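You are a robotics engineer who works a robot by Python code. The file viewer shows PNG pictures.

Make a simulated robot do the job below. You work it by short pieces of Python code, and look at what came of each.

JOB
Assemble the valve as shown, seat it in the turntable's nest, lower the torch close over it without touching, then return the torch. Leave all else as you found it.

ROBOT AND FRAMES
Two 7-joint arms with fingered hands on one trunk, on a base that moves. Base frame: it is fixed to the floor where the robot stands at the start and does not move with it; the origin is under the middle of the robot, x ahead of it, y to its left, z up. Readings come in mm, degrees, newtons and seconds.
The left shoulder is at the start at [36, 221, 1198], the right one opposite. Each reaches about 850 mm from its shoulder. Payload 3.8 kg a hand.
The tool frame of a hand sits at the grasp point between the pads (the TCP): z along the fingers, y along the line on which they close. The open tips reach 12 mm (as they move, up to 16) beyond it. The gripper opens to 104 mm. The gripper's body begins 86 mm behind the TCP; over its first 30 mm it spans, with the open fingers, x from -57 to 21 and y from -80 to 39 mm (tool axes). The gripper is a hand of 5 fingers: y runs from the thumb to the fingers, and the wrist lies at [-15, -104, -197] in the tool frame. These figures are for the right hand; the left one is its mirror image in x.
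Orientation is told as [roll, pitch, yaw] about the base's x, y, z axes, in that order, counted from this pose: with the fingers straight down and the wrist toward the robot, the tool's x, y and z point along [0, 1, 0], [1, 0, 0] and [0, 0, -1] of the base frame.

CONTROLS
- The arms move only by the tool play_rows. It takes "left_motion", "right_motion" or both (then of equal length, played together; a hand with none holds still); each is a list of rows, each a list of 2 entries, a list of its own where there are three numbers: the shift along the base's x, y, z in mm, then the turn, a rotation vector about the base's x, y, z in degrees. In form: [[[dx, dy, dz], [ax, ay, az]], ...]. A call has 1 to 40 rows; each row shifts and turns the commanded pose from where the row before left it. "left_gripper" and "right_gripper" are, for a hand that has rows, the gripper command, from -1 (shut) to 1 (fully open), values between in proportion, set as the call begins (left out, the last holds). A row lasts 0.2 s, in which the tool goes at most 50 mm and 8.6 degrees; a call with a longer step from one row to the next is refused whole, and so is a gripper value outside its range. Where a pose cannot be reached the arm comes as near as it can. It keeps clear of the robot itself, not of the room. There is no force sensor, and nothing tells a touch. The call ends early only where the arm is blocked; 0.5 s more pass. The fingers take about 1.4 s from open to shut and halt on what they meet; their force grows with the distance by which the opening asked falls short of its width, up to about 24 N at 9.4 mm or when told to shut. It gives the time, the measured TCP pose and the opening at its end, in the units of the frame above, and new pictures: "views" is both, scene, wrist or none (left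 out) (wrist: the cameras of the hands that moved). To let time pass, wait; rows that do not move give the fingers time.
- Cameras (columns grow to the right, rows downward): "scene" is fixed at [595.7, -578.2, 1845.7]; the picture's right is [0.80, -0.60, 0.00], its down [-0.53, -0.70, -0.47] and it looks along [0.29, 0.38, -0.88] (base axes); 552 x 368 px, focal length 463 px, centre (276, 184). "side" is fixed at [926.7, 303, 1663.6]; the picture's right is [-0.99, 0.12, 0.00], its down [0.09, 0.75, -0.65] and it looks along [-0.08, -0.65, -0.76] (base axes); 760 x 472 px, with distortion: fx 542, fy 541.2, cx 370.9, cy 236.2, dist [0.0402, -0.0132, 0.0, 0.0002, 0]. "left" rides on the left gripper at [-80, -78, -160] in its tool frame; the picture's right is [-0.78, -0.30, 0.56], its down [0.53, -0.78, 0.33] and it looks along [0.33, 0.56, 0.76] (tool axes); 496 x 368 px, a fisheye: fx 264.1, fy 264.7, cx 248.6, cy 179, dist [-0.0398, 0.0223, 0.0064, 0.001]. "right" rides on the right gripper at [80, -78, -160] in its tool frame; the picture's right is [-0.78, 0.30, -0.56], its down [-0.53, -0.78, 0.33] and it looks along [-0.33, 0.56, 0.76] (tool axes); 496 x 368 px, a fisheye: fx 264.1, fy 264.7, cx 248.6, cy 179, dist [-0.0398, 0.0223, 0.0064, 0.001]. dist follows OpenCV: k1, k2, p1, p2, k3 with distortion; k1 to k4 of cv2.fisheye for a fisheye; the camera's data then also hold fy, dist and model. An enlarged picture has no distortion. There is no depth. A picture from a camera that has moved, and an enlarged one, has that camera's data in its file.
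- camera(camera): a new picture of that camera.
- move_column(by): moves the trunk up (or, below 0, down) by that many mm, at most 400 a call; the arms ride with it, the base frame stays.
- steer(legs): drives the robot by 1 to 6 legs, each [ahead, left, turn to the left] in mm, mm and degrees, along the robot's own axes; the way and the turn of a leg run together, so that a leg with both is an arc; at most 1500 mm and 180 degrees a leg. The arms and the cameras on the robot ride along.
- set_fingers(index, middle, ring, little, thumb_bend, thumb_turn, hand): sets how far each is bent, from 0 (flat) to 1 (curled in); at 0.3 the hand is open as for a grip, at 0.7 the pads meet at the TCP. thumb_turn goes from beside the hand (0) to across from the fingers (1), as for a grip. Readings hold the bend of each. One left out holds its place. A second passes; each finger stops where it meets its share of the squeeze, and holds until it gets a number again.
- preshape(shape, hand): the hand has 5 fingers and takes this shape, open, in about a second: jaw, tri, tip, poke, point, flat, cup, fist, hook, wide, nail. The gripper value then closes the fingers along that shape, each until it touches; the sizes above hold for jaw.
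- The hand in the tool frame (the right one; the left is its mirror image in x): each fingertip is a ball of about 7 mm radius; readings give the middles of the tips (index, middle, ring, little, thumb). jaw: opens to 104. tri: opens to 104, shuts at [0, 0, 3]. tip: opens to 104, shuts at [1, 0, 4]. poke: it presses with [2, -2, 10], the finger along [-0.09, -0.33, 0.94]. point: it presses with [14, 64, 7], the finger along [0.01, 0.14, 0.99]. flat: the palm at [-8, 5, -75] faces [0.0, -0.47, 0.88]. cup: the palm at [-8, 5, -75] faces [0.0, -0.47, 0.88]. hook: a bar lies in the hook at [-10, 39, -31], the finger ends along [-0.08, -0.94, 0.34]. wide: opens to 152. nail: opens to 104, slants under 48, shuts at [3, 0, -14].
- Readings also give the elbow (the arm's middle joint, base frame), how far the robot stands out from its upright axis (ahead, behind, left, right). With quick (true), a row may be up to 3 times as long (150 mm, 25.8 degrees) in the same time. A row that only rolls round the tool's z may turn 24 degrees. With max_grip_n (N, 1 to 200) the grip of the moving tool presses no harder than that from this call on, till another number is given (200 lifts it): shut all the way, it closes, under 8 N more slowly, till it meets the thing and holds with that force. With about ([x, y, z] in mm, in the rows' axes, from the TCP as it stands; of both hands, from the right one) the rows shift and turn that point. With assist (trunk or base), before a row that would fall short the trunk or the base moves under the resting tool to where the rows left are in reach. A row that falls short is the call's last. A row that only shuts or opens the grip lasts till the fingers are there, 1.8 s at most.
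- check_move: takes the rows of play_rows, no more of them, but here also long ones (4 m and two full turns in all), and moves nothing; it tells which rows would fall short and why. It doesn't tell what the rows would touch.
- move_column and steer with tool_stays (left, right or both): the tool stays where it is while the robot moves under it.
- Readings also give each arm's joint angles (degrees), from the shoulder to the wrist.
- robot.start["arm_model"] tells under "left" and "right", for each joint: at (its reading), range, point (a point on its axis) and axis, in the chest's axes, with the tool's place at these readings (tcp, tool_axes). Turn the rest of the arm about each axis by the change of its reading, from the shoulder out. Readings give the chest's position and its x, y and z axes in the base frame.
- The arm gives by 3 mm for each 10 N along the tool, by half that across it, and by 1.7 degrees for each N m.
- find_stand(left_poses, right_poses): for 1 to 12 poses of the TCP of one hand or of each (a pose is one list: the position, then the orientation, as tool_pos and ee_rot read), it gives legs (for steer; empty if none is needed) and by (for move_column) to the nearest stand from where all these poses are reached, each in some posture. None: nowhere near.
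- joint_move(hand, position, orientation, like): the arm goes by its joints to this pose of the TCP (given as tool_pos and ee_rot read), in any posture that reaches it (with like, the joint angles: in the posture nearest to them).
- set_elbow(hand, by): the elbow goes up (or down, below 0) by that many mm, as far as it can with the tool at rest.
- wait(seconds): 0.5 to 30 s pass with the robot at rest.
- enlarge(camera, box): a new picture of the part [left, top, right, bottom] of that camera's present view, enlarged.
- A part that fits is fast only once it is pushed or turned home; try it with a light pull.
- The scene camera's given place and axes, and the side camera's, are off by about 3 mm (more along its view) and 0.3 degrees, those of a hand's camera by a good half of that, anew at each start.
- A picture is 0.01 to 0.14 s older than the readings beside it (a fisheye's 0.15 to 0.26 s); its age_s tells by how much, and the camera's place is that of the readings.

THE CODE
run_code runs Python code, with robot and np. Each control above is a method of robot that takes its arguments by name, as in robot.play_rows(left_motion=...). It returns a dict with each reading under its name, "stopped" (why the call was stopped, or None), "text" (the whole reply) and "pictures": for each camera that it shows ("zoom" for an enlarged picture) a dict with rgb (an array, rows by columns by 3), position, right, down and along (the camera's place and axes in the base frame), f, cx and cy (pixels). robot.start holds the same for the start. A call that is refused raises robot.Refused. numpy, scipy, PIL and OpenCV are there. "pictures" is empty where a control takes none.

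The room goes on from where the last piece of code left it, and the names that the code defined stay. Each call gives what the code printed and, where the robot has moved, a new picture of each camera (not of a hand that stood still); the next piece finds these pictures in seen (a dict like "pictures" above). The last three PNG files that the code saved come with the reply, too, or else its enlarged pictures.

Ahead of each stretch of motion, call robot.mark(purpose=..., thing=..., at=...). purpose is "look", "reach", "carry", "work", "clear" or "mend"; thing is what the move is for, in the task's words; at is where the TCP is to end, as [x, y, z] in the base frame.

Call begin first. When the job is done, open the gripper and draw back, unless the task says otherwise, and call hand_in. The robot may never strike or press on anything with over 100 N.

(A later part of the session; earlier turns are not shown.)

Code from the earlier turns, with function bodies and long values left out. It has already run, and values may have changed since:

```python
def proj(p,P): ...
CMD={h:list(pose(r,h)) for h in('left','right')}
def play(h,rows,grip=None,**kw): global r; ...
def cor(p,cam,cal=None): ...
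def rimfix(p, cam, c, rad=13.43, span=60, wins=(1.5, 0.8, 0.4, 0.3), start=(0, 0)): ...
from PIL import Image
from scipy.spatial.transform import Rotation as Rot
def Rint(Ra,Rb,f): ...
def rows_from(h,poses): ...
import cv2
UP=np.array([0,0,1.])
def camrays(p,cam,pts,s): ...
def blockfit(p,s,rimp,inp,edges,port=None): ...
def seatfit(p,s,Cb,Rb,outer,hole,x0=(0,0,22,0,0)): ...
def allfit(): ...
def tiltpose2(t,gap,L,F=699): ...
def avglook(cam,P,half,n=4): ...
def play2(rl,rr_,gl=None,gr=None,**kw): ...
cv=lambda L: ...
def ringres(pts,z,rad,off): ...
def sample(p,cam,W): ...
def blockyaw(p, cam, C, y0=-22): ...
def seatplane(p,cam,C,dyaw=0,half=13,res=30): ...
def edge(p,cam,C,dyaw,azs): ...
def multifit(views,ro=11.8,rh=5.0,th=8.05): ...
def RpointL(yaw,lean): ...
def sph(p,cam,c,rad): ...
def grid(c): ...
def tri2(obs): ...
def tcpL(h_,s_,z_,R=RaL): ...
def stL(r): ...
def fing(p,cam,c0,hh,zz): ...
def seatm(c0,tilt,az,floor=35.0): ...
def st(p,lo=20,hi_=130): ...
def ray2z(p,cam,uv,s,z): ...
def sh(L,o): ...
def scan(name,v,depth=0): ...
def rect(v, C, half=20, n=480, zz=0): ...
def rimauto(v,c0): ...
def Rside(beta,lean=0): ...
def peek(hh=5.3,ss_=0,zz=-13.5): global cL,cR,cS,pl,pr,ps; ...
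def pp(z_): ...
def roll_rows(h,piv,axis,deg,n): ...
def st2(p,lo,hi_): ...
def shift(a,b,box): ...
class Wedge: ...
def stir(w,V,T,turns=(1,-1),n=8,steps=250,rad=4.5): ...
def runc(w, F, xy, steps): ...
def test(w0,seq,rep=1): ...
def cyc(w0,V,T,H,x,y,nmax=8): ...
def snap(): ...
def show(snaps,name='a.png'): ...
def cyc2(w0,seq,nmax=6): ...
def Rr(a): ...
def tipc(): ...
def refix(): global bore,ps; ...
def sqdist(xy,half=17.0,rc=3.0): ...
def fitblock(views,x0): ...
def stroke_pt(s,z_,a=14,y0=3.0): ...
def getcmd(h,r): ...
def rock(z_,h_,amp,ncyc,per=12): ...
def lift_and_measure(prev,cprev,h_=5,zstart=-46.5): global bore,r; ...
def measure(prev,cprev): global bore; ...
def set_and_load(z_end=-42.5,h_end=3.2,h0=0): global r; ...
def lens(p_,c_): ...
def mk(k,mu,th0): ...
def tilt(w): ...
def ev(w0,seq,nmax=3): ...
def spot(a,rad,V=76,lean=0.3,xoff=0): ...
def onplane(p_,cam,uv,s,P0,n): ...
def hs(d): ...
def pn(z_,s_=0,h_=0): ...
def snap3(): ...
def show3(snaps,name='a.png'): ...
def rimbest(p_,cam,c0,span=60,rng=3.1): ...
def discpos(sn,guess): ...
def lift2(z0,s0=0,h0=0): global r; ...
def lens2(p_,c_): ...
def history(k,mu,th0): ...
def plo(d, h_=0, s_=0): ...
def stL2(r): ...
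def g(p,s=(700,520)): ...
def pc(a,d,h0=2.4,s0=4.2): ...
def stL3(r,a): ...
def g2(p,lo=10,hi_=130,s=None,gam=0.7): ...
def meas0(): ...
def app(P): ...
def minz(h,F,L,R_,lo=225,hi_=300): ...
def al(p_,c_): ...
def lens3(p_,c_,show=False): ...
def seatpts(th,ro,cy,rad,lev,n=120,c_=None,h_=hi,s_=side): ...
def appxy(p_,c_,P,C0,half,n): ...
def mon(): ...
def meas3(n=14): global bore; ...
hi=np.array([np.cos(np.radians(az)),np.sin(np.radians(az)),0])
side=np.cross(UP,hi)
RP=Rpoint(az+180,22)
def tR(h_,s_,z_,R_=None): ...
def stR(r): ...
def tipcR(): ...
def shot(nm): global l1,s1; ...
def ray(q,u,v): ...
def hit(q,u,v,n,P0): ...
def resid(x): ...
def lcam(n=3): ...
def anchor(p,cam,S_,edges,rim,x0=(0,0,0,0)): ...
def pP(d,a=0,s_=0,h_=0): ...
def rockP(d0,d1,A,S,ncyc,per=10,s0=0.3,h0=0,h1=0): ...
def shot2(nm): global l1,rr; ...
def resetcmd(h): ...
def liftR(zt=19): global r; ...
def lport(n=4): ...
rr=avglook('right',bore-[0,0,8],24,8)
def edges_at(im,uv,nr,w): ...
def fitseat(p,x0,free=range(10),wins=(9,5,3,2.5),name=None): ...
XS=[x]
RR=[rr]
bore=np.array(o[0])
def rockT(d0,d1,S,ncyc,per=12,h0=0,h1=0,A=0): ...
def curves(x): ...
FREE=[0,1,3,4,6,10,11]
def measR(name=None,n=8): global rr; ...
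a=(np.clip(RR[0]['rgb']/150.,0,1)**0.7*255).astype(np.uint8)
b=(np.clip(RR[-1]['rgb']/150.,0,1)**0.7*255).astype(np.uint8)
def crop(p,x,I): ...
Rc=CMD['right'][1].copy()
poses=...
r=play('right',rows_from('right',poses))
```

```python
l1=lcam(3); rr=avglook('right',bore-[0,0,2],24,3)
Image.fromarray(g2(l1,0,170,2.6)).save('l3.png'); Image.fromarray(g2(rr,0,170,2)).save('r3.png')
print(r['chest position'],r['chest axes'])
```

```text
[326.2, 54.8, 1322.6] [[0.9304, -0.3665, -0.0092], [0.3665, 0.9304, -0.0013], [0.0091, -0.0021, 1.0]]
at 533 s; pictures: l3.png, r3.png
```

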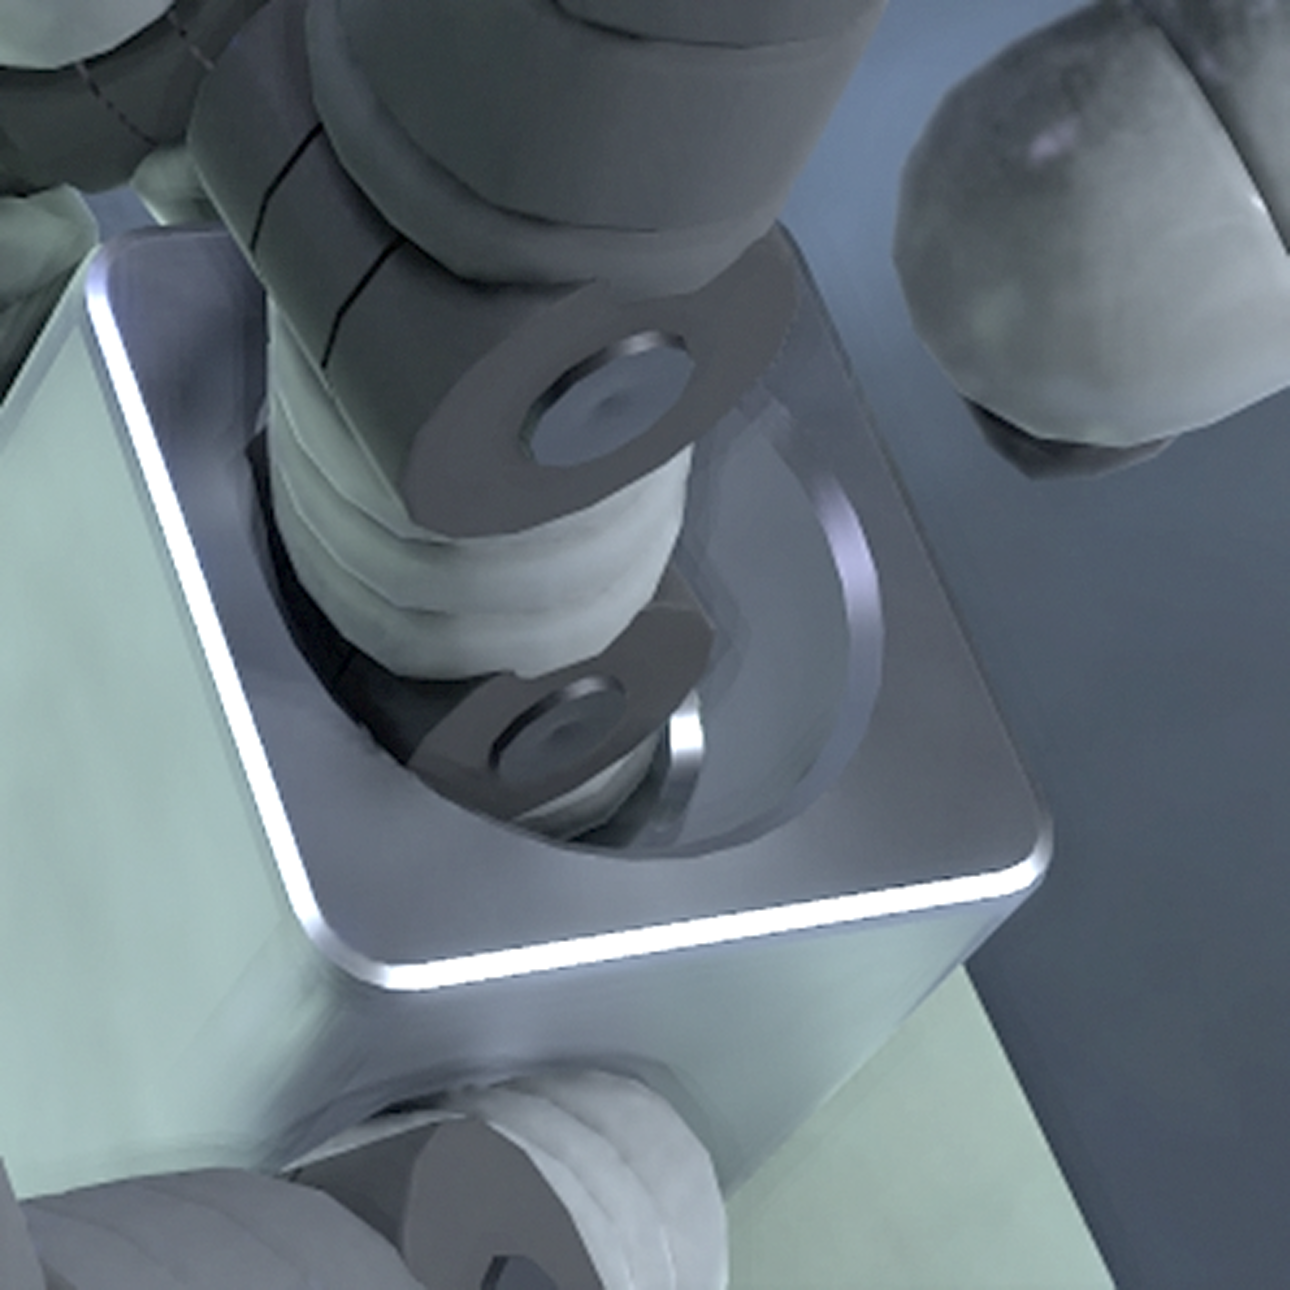

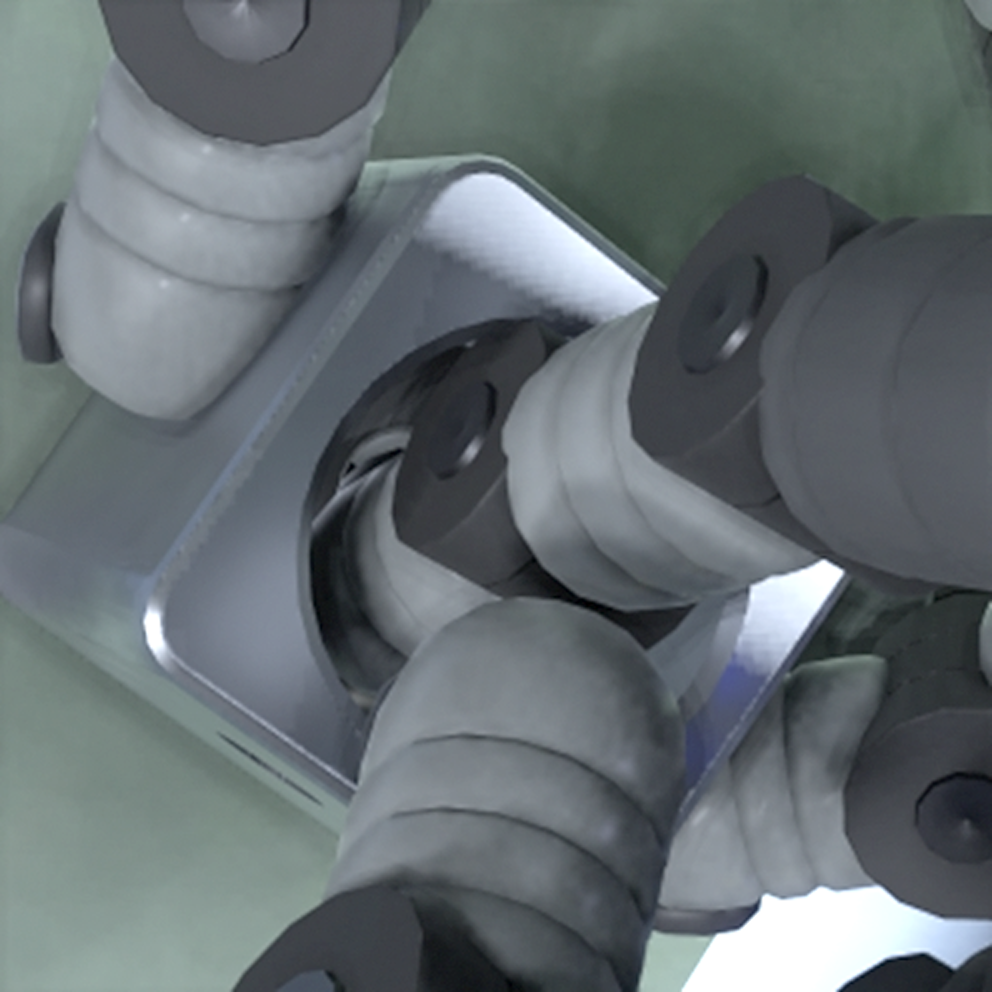

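```python
r=play('right',rows_from('right',rockT(24,25.5,13,3))); stR(r)
shot2('p4.png')
```

```text
t 541.0 stop None | cmd [ 644.38 -301.26  845.62] [-0.61 38.51 65.45] | read [ 649.7 -293.   858.8] [0.1, 32.9, 66.4] gap 96.2
 tips [[11.9, 64.3, -1.4], [-9.6, -6.9, -57.0], [-25.6, -9.4, -62.5], [-37.2, -10.5, -67.0], [17.9, 31.4, -25.9]] q [40.0, 41.5, -63.5, 92.3, 56.7, -78.4, -43.6]
 defl hi/side/z [-9.7  1.4 13.2] rot [-0.6  5.6  0.5] | tip [ -0.9   2.7 -20.3] [11.9, 64.3, -1.4] | F on seat [ 35. -10. -42.] tot 56 | left [662.4, -232.3, 829.7] None
at 541 s; pictures: scene, right, side, p4.png
```

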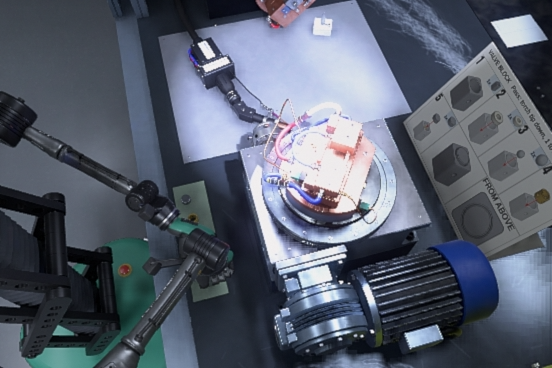

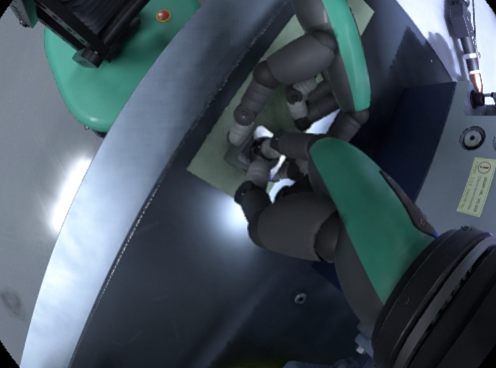

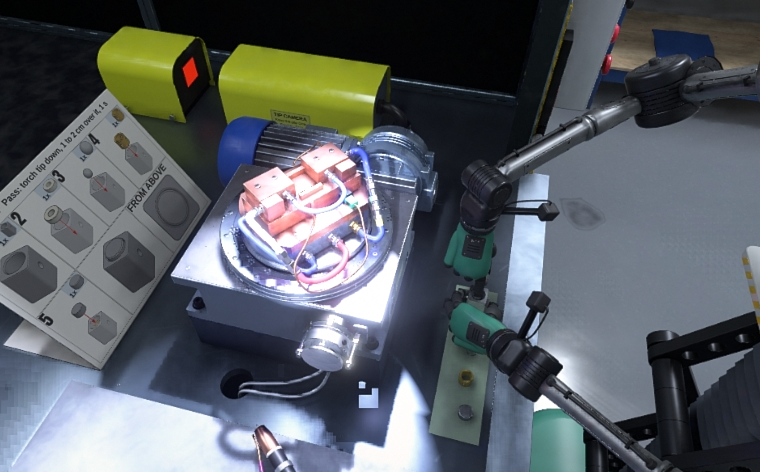

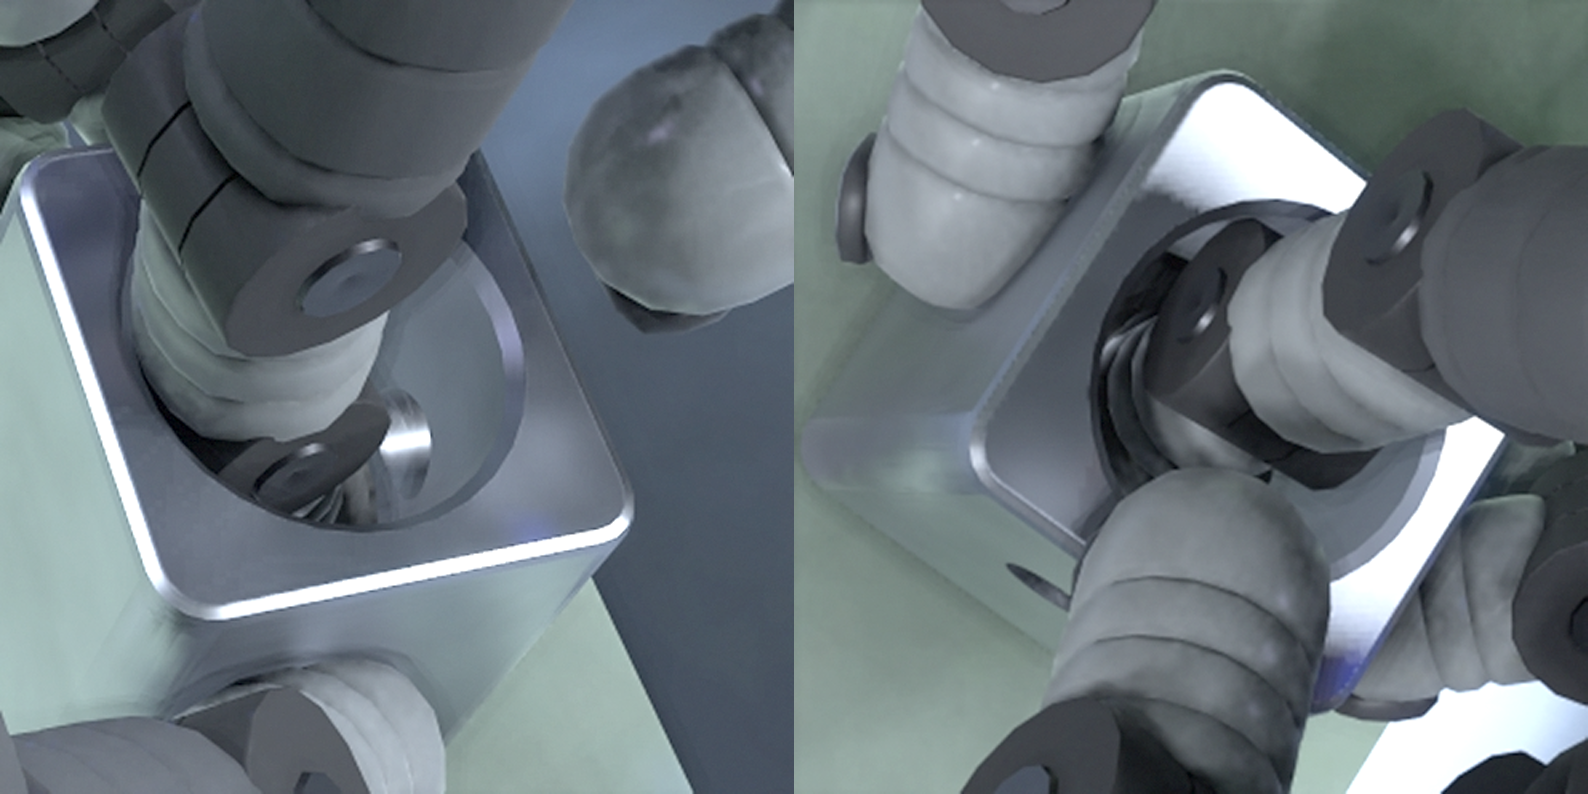

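```python
angs=list(np.arange(210,541,30))+list(np.arange(510,179,-30))
poses=[pP(24.5,0,11*np.sin(np.radians(a_)),4+7*np.cos(np.radians(a_))) for a_ in angs]+[pP(23,0,0,0)]
r=play('right',rows_from('right',poses)); stR(r)
def unloadR(d0):
    global r
    if r['stopped']: resetcmd('right'); liftR(); return
    poses=[pP(d,0,0.5,-h_) for d,h_ in((d0-4,0.5),(d0-10,2),(d0-16,3.5),(1,4.5))]+[tR(*a) for a in((0.3,0.6,-10),(0,0.5,-3),(-1.5,0.5,5),(-4,0.5,14),(-5,0.5,18))]
    robot.mark(purpose='mend',thing='tilted seat in the valve block',at=[float(v) for v in poses[-1][0]])
    r=play('right',rows_from('right',poses)); stR(r)
unloadR(23)
measR('fit3.png')
```

```text
t 546.5 stop None | cmd [ 644.76 -300.41  847.94] [-0.61 38.51 65.45] | read [ 652.6 -292.6  860.7] [-0.7, 33.9, 65.8] gap 96.2
 tips [[15.4, 58.8, 1.4], [-9.6, -6.9, -57.0], [-25.6, -9.4, -62.5], [-37.2, -10.5, -67.0], [17.9, 31.4, -25.9]] q [40.7, 41.4, -64.7, 92.5, 55.7, -78.4, -42.4]
 defl hi/side/z [-10.4   3.9  12.8] rot [0.1 4.6 0.4] | tip [  4.3   2.3 -18.8] [15.4, 58.8, 1.4] | F on seat [ 39. -27. -40.] tot 62 | left [661.4, -234.4, 828.6] None
t 548.6 stop None | cmd [ 650.96 -288.75  894.92] [-0.6  30.05 65.45] | read [ 650.9 -288.9  894.8] [-0.5, 29.8, 65.5] gap 0.0
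 tips [[14.5, 63.1, -0.3], [-9.6, -6.9, -57.0], [-25.6, -9.4, -62.5], [-37.2, -10.5, -67.0], [17.9, 31.4, -25.9]] q [40.9, 45.1, -61.2, 98.5, 60.5, -79.7, -41.9]
 defl hi/side/z [ 0.2  0.  -0.1] rot [-0.1  0.2 -0. ] | tip [-5.4  0.4 18.3] [14.5, 63.1, -0.3] | F on seat [-1. -0.  0.] tot 1 | left [660.9, -234.5, 828.1] None
seat tilt/roll/side [20.04  0.11  0.03] block off [0.9 0.1] view [ 0.09 -0.02] res 0.27
at 549 s; pictures: scene, right, side, fit3.png
```

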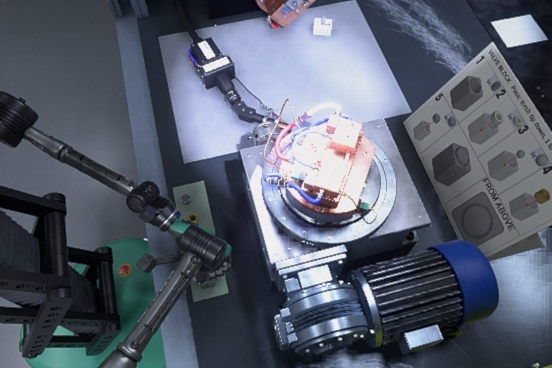

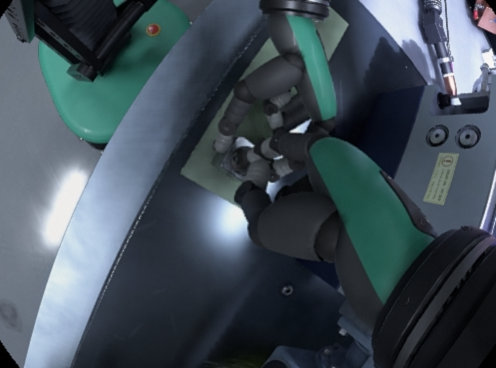

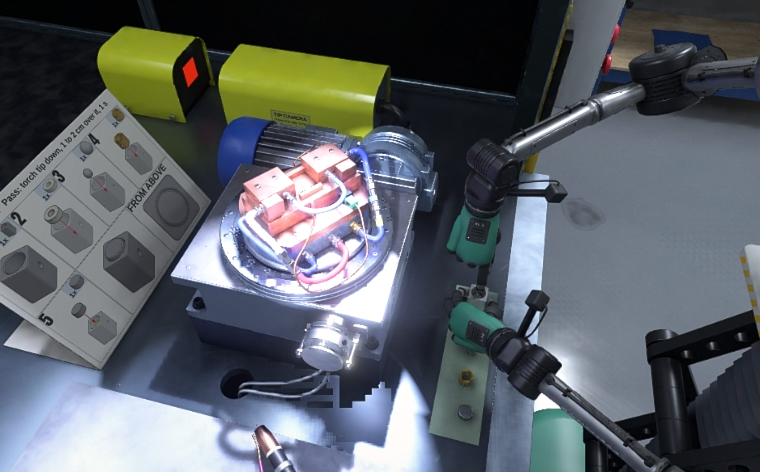

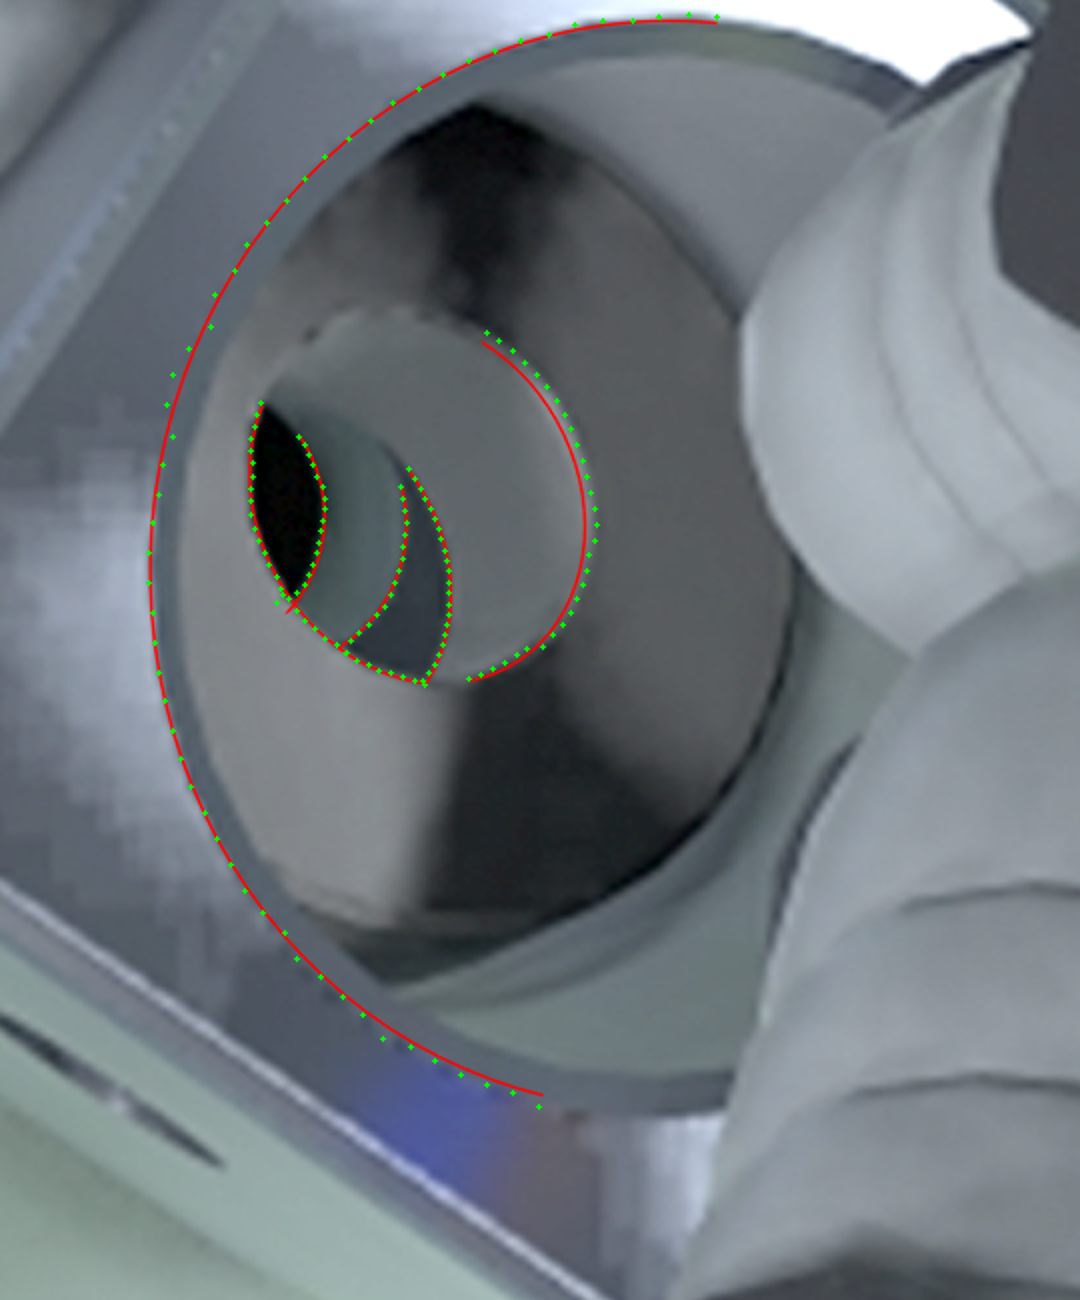

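```python
s1=avglook('side',bore-[0,0,6],22,6); o=rimfix(s1,'side',bore,wins=(2,1.2,0.8,0.4)); print(o,bore,blockyaw(s1,'side',np.array(o[0]),-25)); bore=np.array(o[0])
def landR(d1):
    global r
    Rc=CMD['right'][1].copy()
    poses=[tR(*a,Rint(Rc,RP,f)) for a,f in(((-3.5,0,13),0.5),((-1.2,-0.2,5),1),((0.8,-0.3,-3),1),((2.5,-0.3,-9),1),((3.6,-0.3,-13),1))]+[pP(d) for d in(1,5,10,15,d1-3,d1-1,d1)]
    robot.mark(purpose='mend',thing='tilted seat in the valve block',at=[float(v) for v in pP(d1)[0]])
    r=play('right',rows_from('right',poses)); stR(r)
landR(21.5)
if not r['stopped']:
    r=robot.wait(seconds=30); print(r['clock']); stR(r)
shot2('p5.png')
```

```text
(array([ 658.27, -238.82,  845.34]), np.float64(0.03107007265490384)) [ 657.88 -237.73  845.34] [(-24.9, 309), (-24.7, 102), (-24.7, 446), (-25.1, 56)]
t 551.5 stop None | cmd [ 645.33 -301.11  849.16] [-0.6  38.32 65.45] | read [ 650.7 -294.1  861.2] [-0.2, 33.8, 66.0] gap 95.8
 tips [[15.0, 59.9, 0.5], [-9.6, -6.9, -57.0], [-25.6, -9.4, -62.5], [-37.2, -10.5, -67.0], [17.9, 31.4, -25.9]] q [40.4, 41.3, -64.0, 92.3, 55.8, -78.8, -42.7]
 defl hi/side/z [-8.6  2.  12. ] rot [-0.3  4.5  0.3] | tip [  4.1   0.6 -17.9] [15.0, 59.9, 0.5] | F on seat [ 30. -14. -39.] tot 51 | left [660.7, -234.6, 826.4] None
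581.5
 defl hi/side/z [-8.4  1.4 11.2] rot [-0.3  4.5  0.5] | tip [  3.7   0.6 -19.3] [14.4, 60.8, 0.6] | F on seat [ 30. -10. -36.] tot 48 | left [660.6, -234.5, 826.7] None
at 581 s; pictures: scene, right, side, p5.png
```

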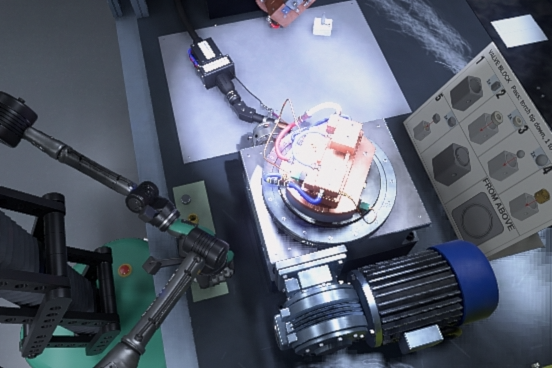

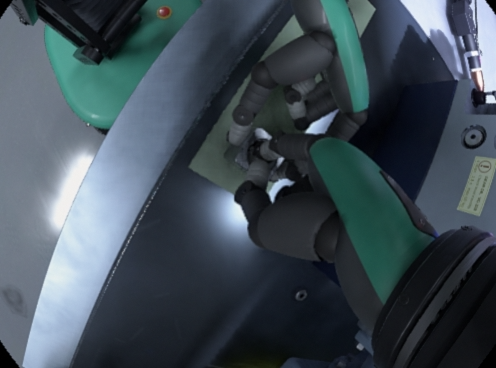

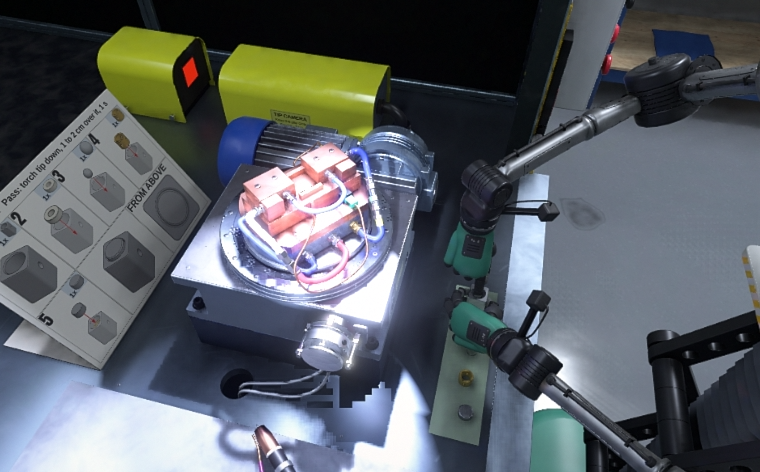

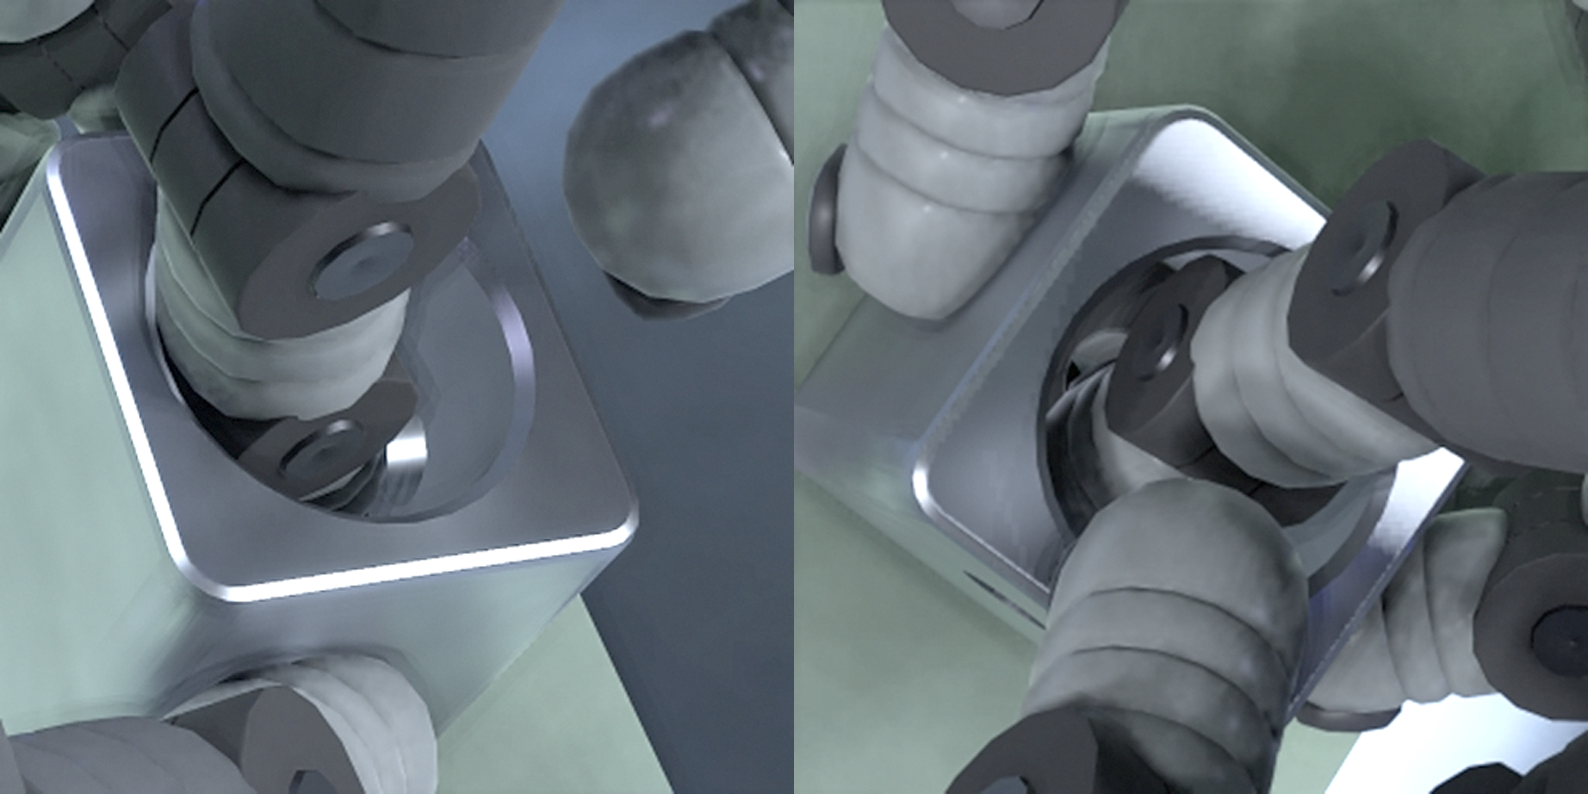

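```python
def track(A,B,box):
    x0,y0,x1,y1=box; a=cv2.GaussianBlur(A['rgb'].astype(np.float32).mean(2),(0,0),1); b=cv2.GaussianBlur(B['rgb'].astype(np.float32).mean(2),(0,0),1)
    m=cv2.matchTemplate(b,a[y0:y1,x0:x1],cv2.TM_CCOEFF_NORMED); _,v,_,(i,j)=cv2.minMaxLoc(m)
    dx=0.5*(m[j,i-1]-m[j,i+1])/(m[j,i-1]-2*m[j,i]+m[j,i+1]); dy=0.5*(m[j-1,i]-m[j+1,i])/(m[j-1,i]-2*m[j,i]+m[j+1,i])
    return np.array([i+dx-x0,j+dy-y0]),v
H0=lcam(4); HS=[H0]
def trk():
    B=lcam(4); HS.append(B)
    pin,v1=track(H0,B,(172,258,232,305)); blk,v2=track(H0,B,(300,250,410,365)); blk2,v3=track(H0,B,(90,310,200,390))
    print(r['clock'],'pin-block px',np.round(pin-(blk+blk2)/2,2),np.round([v1,v2,v3],2))
for i in range(2):
    r=robot.wait(seconds=30); stR(r); trk()
    if r['stopped']: break
Image.fromarray(np.hstack([g2(H0,0,170,1.6),g2(HS[-1],0,170,1.6)])).save('p6.png')
```

```text
defl hi/side/z [-7.8  1.8 11.6] rot [-0.3  4.3  0.5] | tip [  3.7   1.5 -19.5] [13.8, 61.6, 0.6] | F on seat [ 26. -13. -39.] tot 48 | left [660.2, -233.5, 828.2] None
611.5 pin-block px [-1.96  0.08] [0.94 1.   0.99]
 defl hi/side/z [-6.7  2.4 11.1] rot [-0.3  4.3  0.5] | tip [  3.2   1.7 -20. ] [14.2, 62.9, -0.3] | F on seat [ 21. -17. -38.] tot 47 | left [660.0, -233.7, 828.3] None
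641.5 pin-block px [-1.77 -0.11] [0.97 1.   1.  ]
at 641 s; pictures: scene, side, p6.png
```

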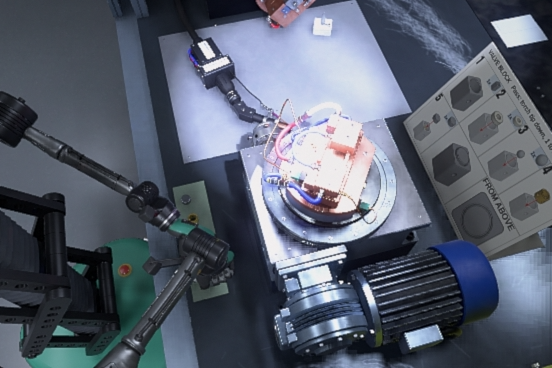

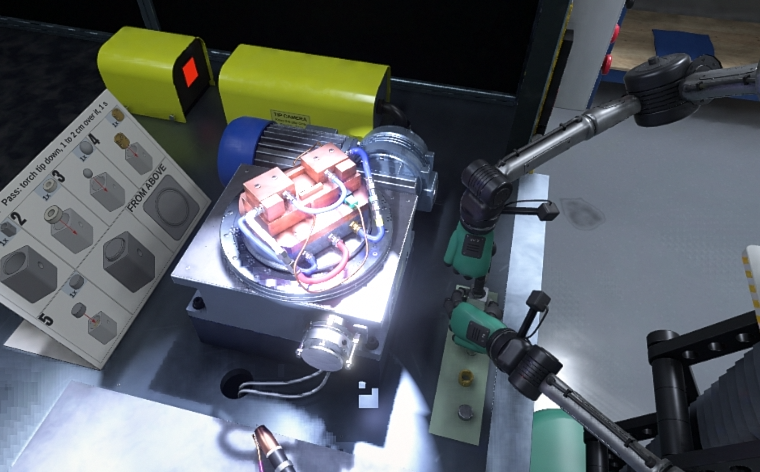

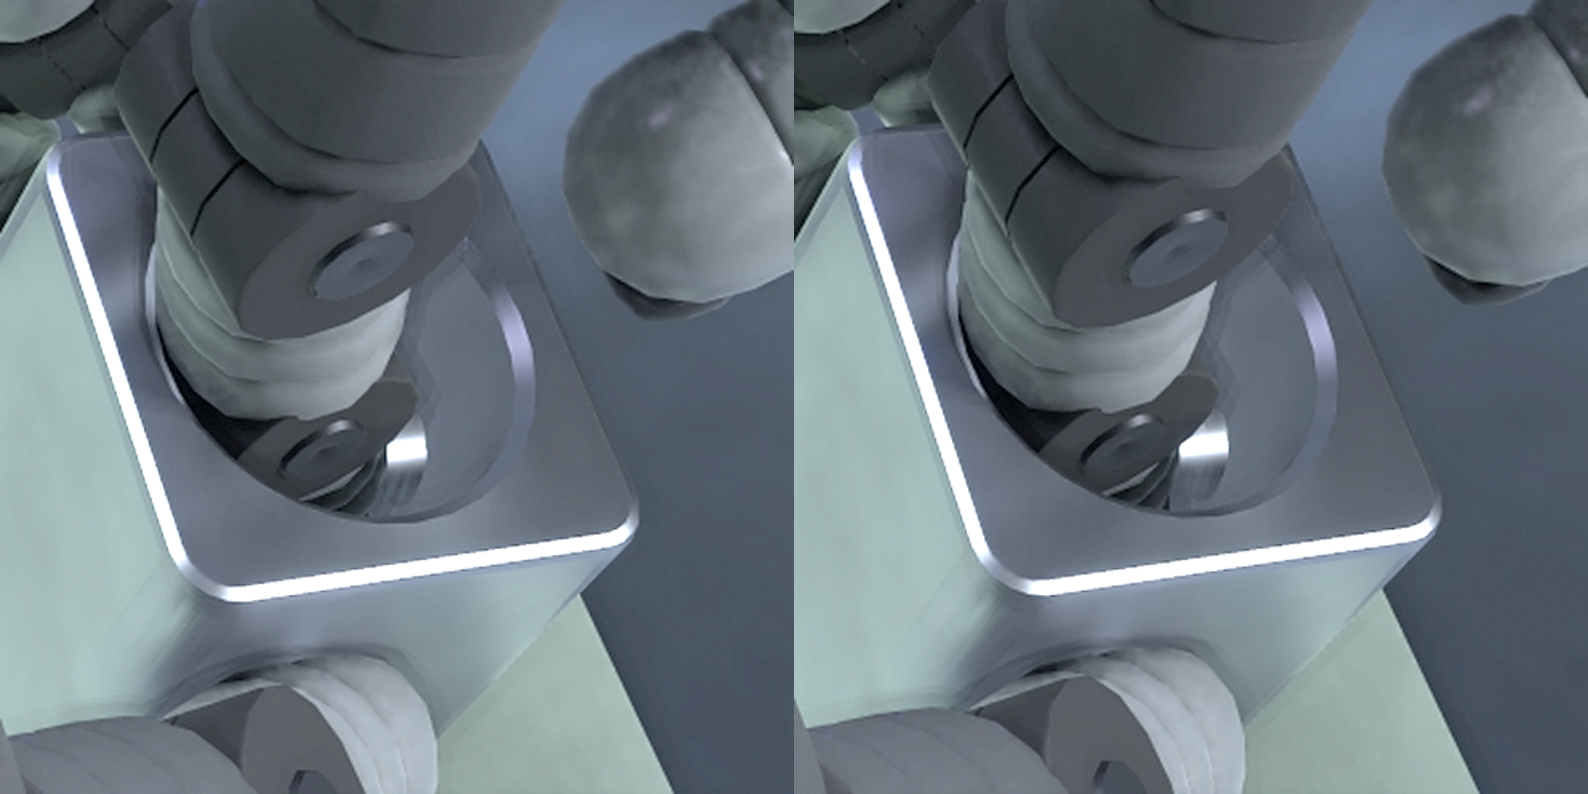

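```python
unloadR(21.5); measR('fit3.png')
```

```text
t 643.7 stop None | cmd [ 651.34 -289.84  894.92] [-0.6  30.05 65.45] | read [ 651.7 -290.2  894.9] [-0.3, 29.6, 65.6] gap 0.1
 tips [[14.2, 61.7, 0.2], [-9.6, -6.9, -57.0], [-25.6, -9.4, -62.5], [-37.2, -10.5, -67.0], [17.9, 31.4, -25.9]] q [40.5, 45.1, -60.5, 98.3, 60.6, -79.9, -42.5]
 defl hi/side/z [ 0.2  0.5 -0. ] rot [-0.3  0.4 -0. ] | tip [-4.   1.  18.8] [14.2, 61.7, 0.2] | F on seat [-1. -3. -0.] tot 3 | left [662.3, -235.6, 828.4] None
seat tilt/roll/side [19.96  0.51  0.01] block off [ 0.8 -1.7] view [0.04 0.06] res 0.19
at 644 s; pictures: scene, right, side, fit3.png
```

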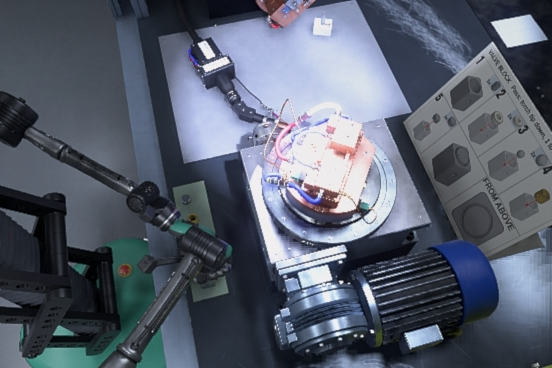

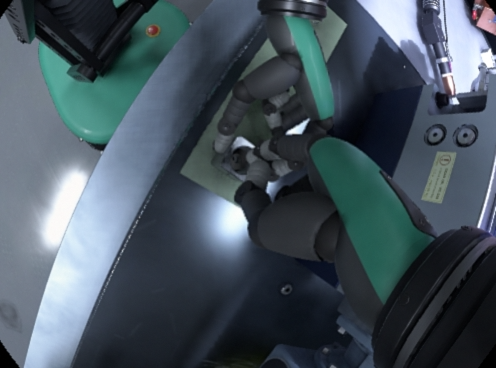

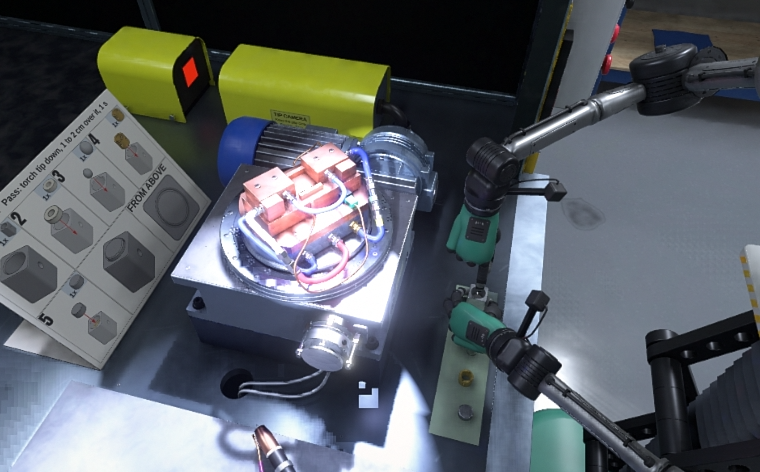

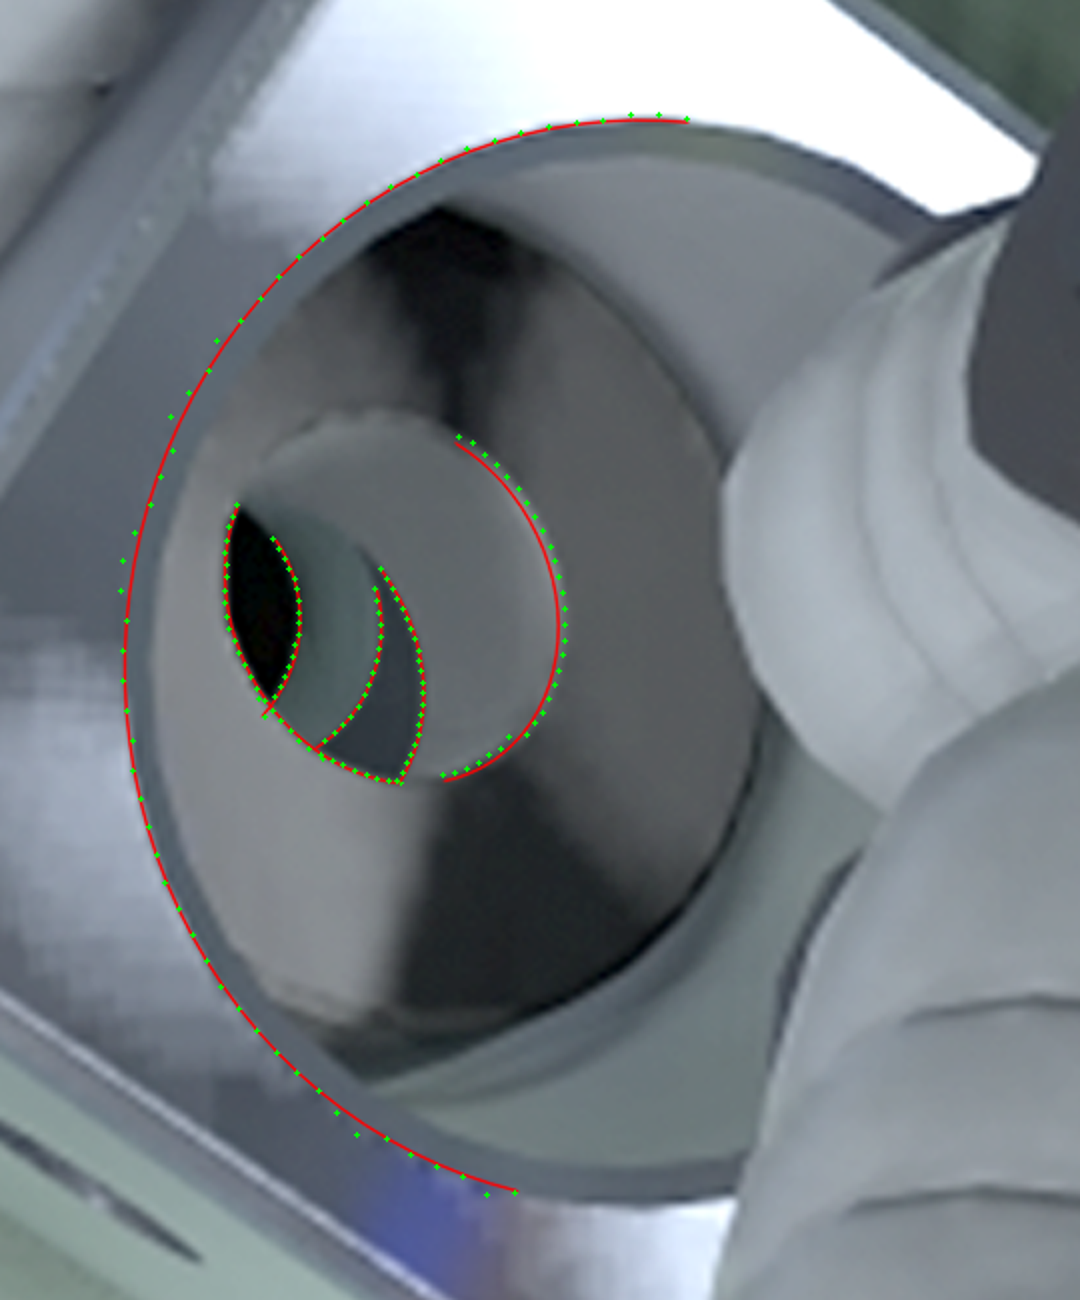

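```python
s1=avglook('side',bore-[0,0,6],22,6); o=rimfix(s1,'side',bore+[0,-1,0],wins=(2,1.2,0.8,0.4)); print(o,bore); bore=np.array(o[0])
landR(24)
for i in range(2):
    if r['stopped']: break
    r=play('right',rows_from('right',rockT(24 if i==0 else 26,26,14,4,per=10,h0=0 if i==0 else 2.5,h1=2.5))); stR(r)
shot2('p7.png')
```

```text
(array([ 658.58, -238.98,  845.34]), np.float64(0.03727774906601791)) [ 658.27 -238.82  845.34]
t 646.6 stop None | cmd [ 645.31 -302.    847.01] [-0.61 38.51 65.45] | read [ 653.5 -291.9  861.7] [0.2, 33.6, 65.8] gap 95.9
 tips [[14.9, 58.5, 2.4], [-9.6, -6.9, -57.0], [-25.6, -9.4, -62.5], [-37.2, -10.5, -67.0], [17.9, 31.4, -25.9]] q [41.2, 41.4, -64.5, 92.1, 57.0, -78.8, -42.5]
 defl hi/side/z [-12.6   3.3  14.7] rot [-0.7  4.9 -0.1] | tip [  2.9   2.2 -18. ] [14.9, 58.5, 2.4] | F on seat [ 48. -22. -45.] tot 69 | left [661.8, -235.4, 828.9] None
t 655.1 stop None | cmd [ 643.96 -304.95  845.15] [-0.61 38.51 65.45] | read [ 651.1 -293.2  859.2] [0.1, 33.2, 66.3] gap 95.9
 tips [[12.8, 59.1, 1.2], [-9.6, -6.9, -57.0], [-25.6, -9.4, -62.5], [-37.2, -10.5, -67.0], [17.9, 31.4, -25.9]] q [40.1, 41.4, -63.5, 92.0, 56.6, -78.6, -43.6]
 defl hi/side/z [-13.7   1.6  14. ] rot [-0.6  5.3  0.4] | tip [  3.8   2.2 -19.5] [12.8, 59.1, 1.2] | F on seat [ 56. -11. -40.] tot 70 | left [661.1, -234.6, 828.2] None
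t 663.6 stop None | cmd [ 643.96 -304.95  845.15] [-0.61 38.51 65.45] | read [ 649.8 -295.3  860.3] [0.1, 33.5, 66.3] gap 95.9
 tips [[11.9, 62.3, 0.1], [-9.6, -6.9, -57.0], [-25.6, -9.4, -62.5], [-37.2, -10.5, -67.0], [17.9, 31.4, -25.9]] q [40.2, 41.7, -63.8, 92.1, 56.6, -78.4, -43.5]
 defl hi/side/z [-11.2   1.3  15.1] rot [-0.6  5.   0.4] | tip [  3.2   2.7 -19.5] [11.9, 62.3, 0.1] | F on seat [ 40.  -9. -49.] tot 64 | left [661.1, -234.4, 827.9] None
at 664 s; pictures: scene, right, side, p7.png
```

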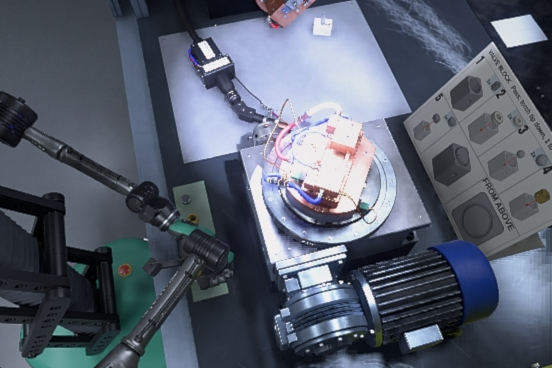

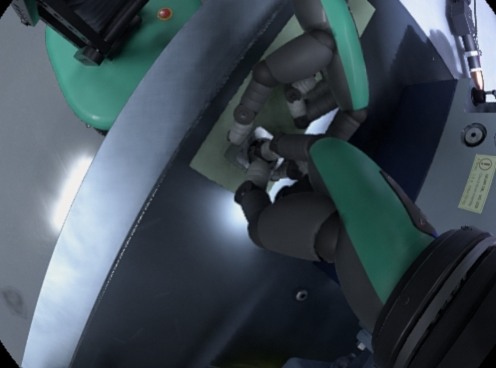

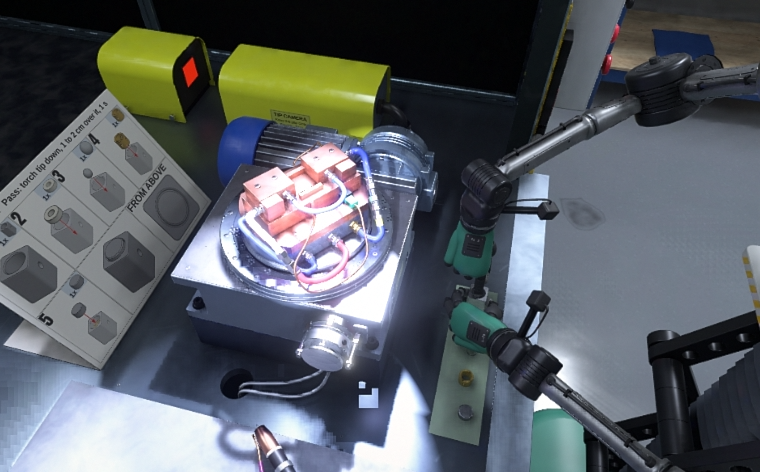

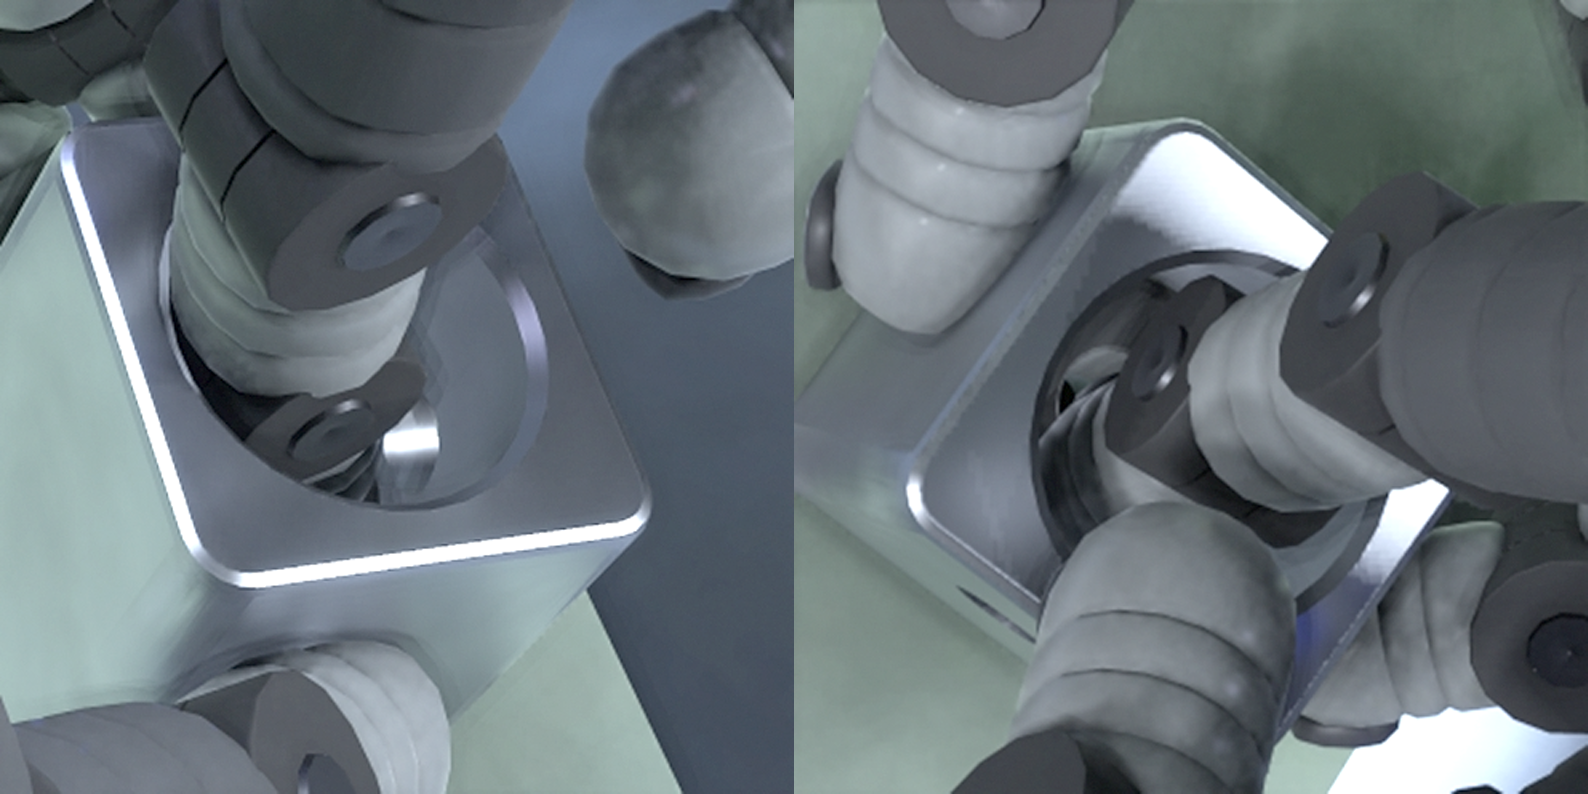

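```python
def unloadR(d0,h0=0):
    global r
    if r['stopped']: resetcmd('right'); liftR(); return
    poses=[pP(d,0,0.5,h_) for d,h_ in((d0-4,h0*0.6),(d0-10,h0*0.2-1),(d0-17,-2),(1,-2.5))]+[tR(*a) for a in((1.5,0.6,-10),(0.3,0.5,-3),(-1.5,0.5,5),(-4,0.5,14),(-5.5,0.5,18))]
    robot.mark(purpose='mend',thing='tilted seat in the valve block',at=[float(v) for v in poses[-1][0]])
    r=play('right',rows_from('right',poses)); stR(r)
unloadR(26,2.5); measR()
def cmpR(i=0,j=-1,name='cmpr.png'):
    f=lambda p:(np.clip(p['rgb']/150.,0,1)**0.7*255).astype(np.uint8)
    Image.fromarray(np.hstack([crop(RR[i],XS[i],f(RR[i])),crop(RR[j],XS[j],f(RR[j]))])).save(name)
cmpR(-2,-1)
```

```text
t 665.8 stop None | cmd [ 651.87 -289.54  894.92] [-0.6  30.05 65.45] | read [ 651.7 -288.9  894.2] [-0.7, 29.6, 65.2] gap 95.9
 tips [[12.2, 63.4, 0.2], [-9.6, -6.9, -57.0], [-25.6, -9.4, -62.5], [-37.2, -10.5, -67.0], [17.9, 31.4, -25.9]] q [40.4, 44.9, -60.5, 98.3, 60.3, -79.7, -42.0]
 defl hi/side/z [-0.5 -0.4 -0.7] rot [ 0.1  0.4 -0.2] | tip [-6.7  2.5 17.2] [12.2, 63.4, 0.2] | F on seat [4. 3. 4.] tot 6 | left [661.0, -234.8, 827.0] None
seat tilt/roll/side [19.58  0.58 -0.01] block off [ 0.7 -0.5] view [ 0.03 -0.02] res 0.26
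at 666 s; pictures: scene, right, side, cmpr.png
```

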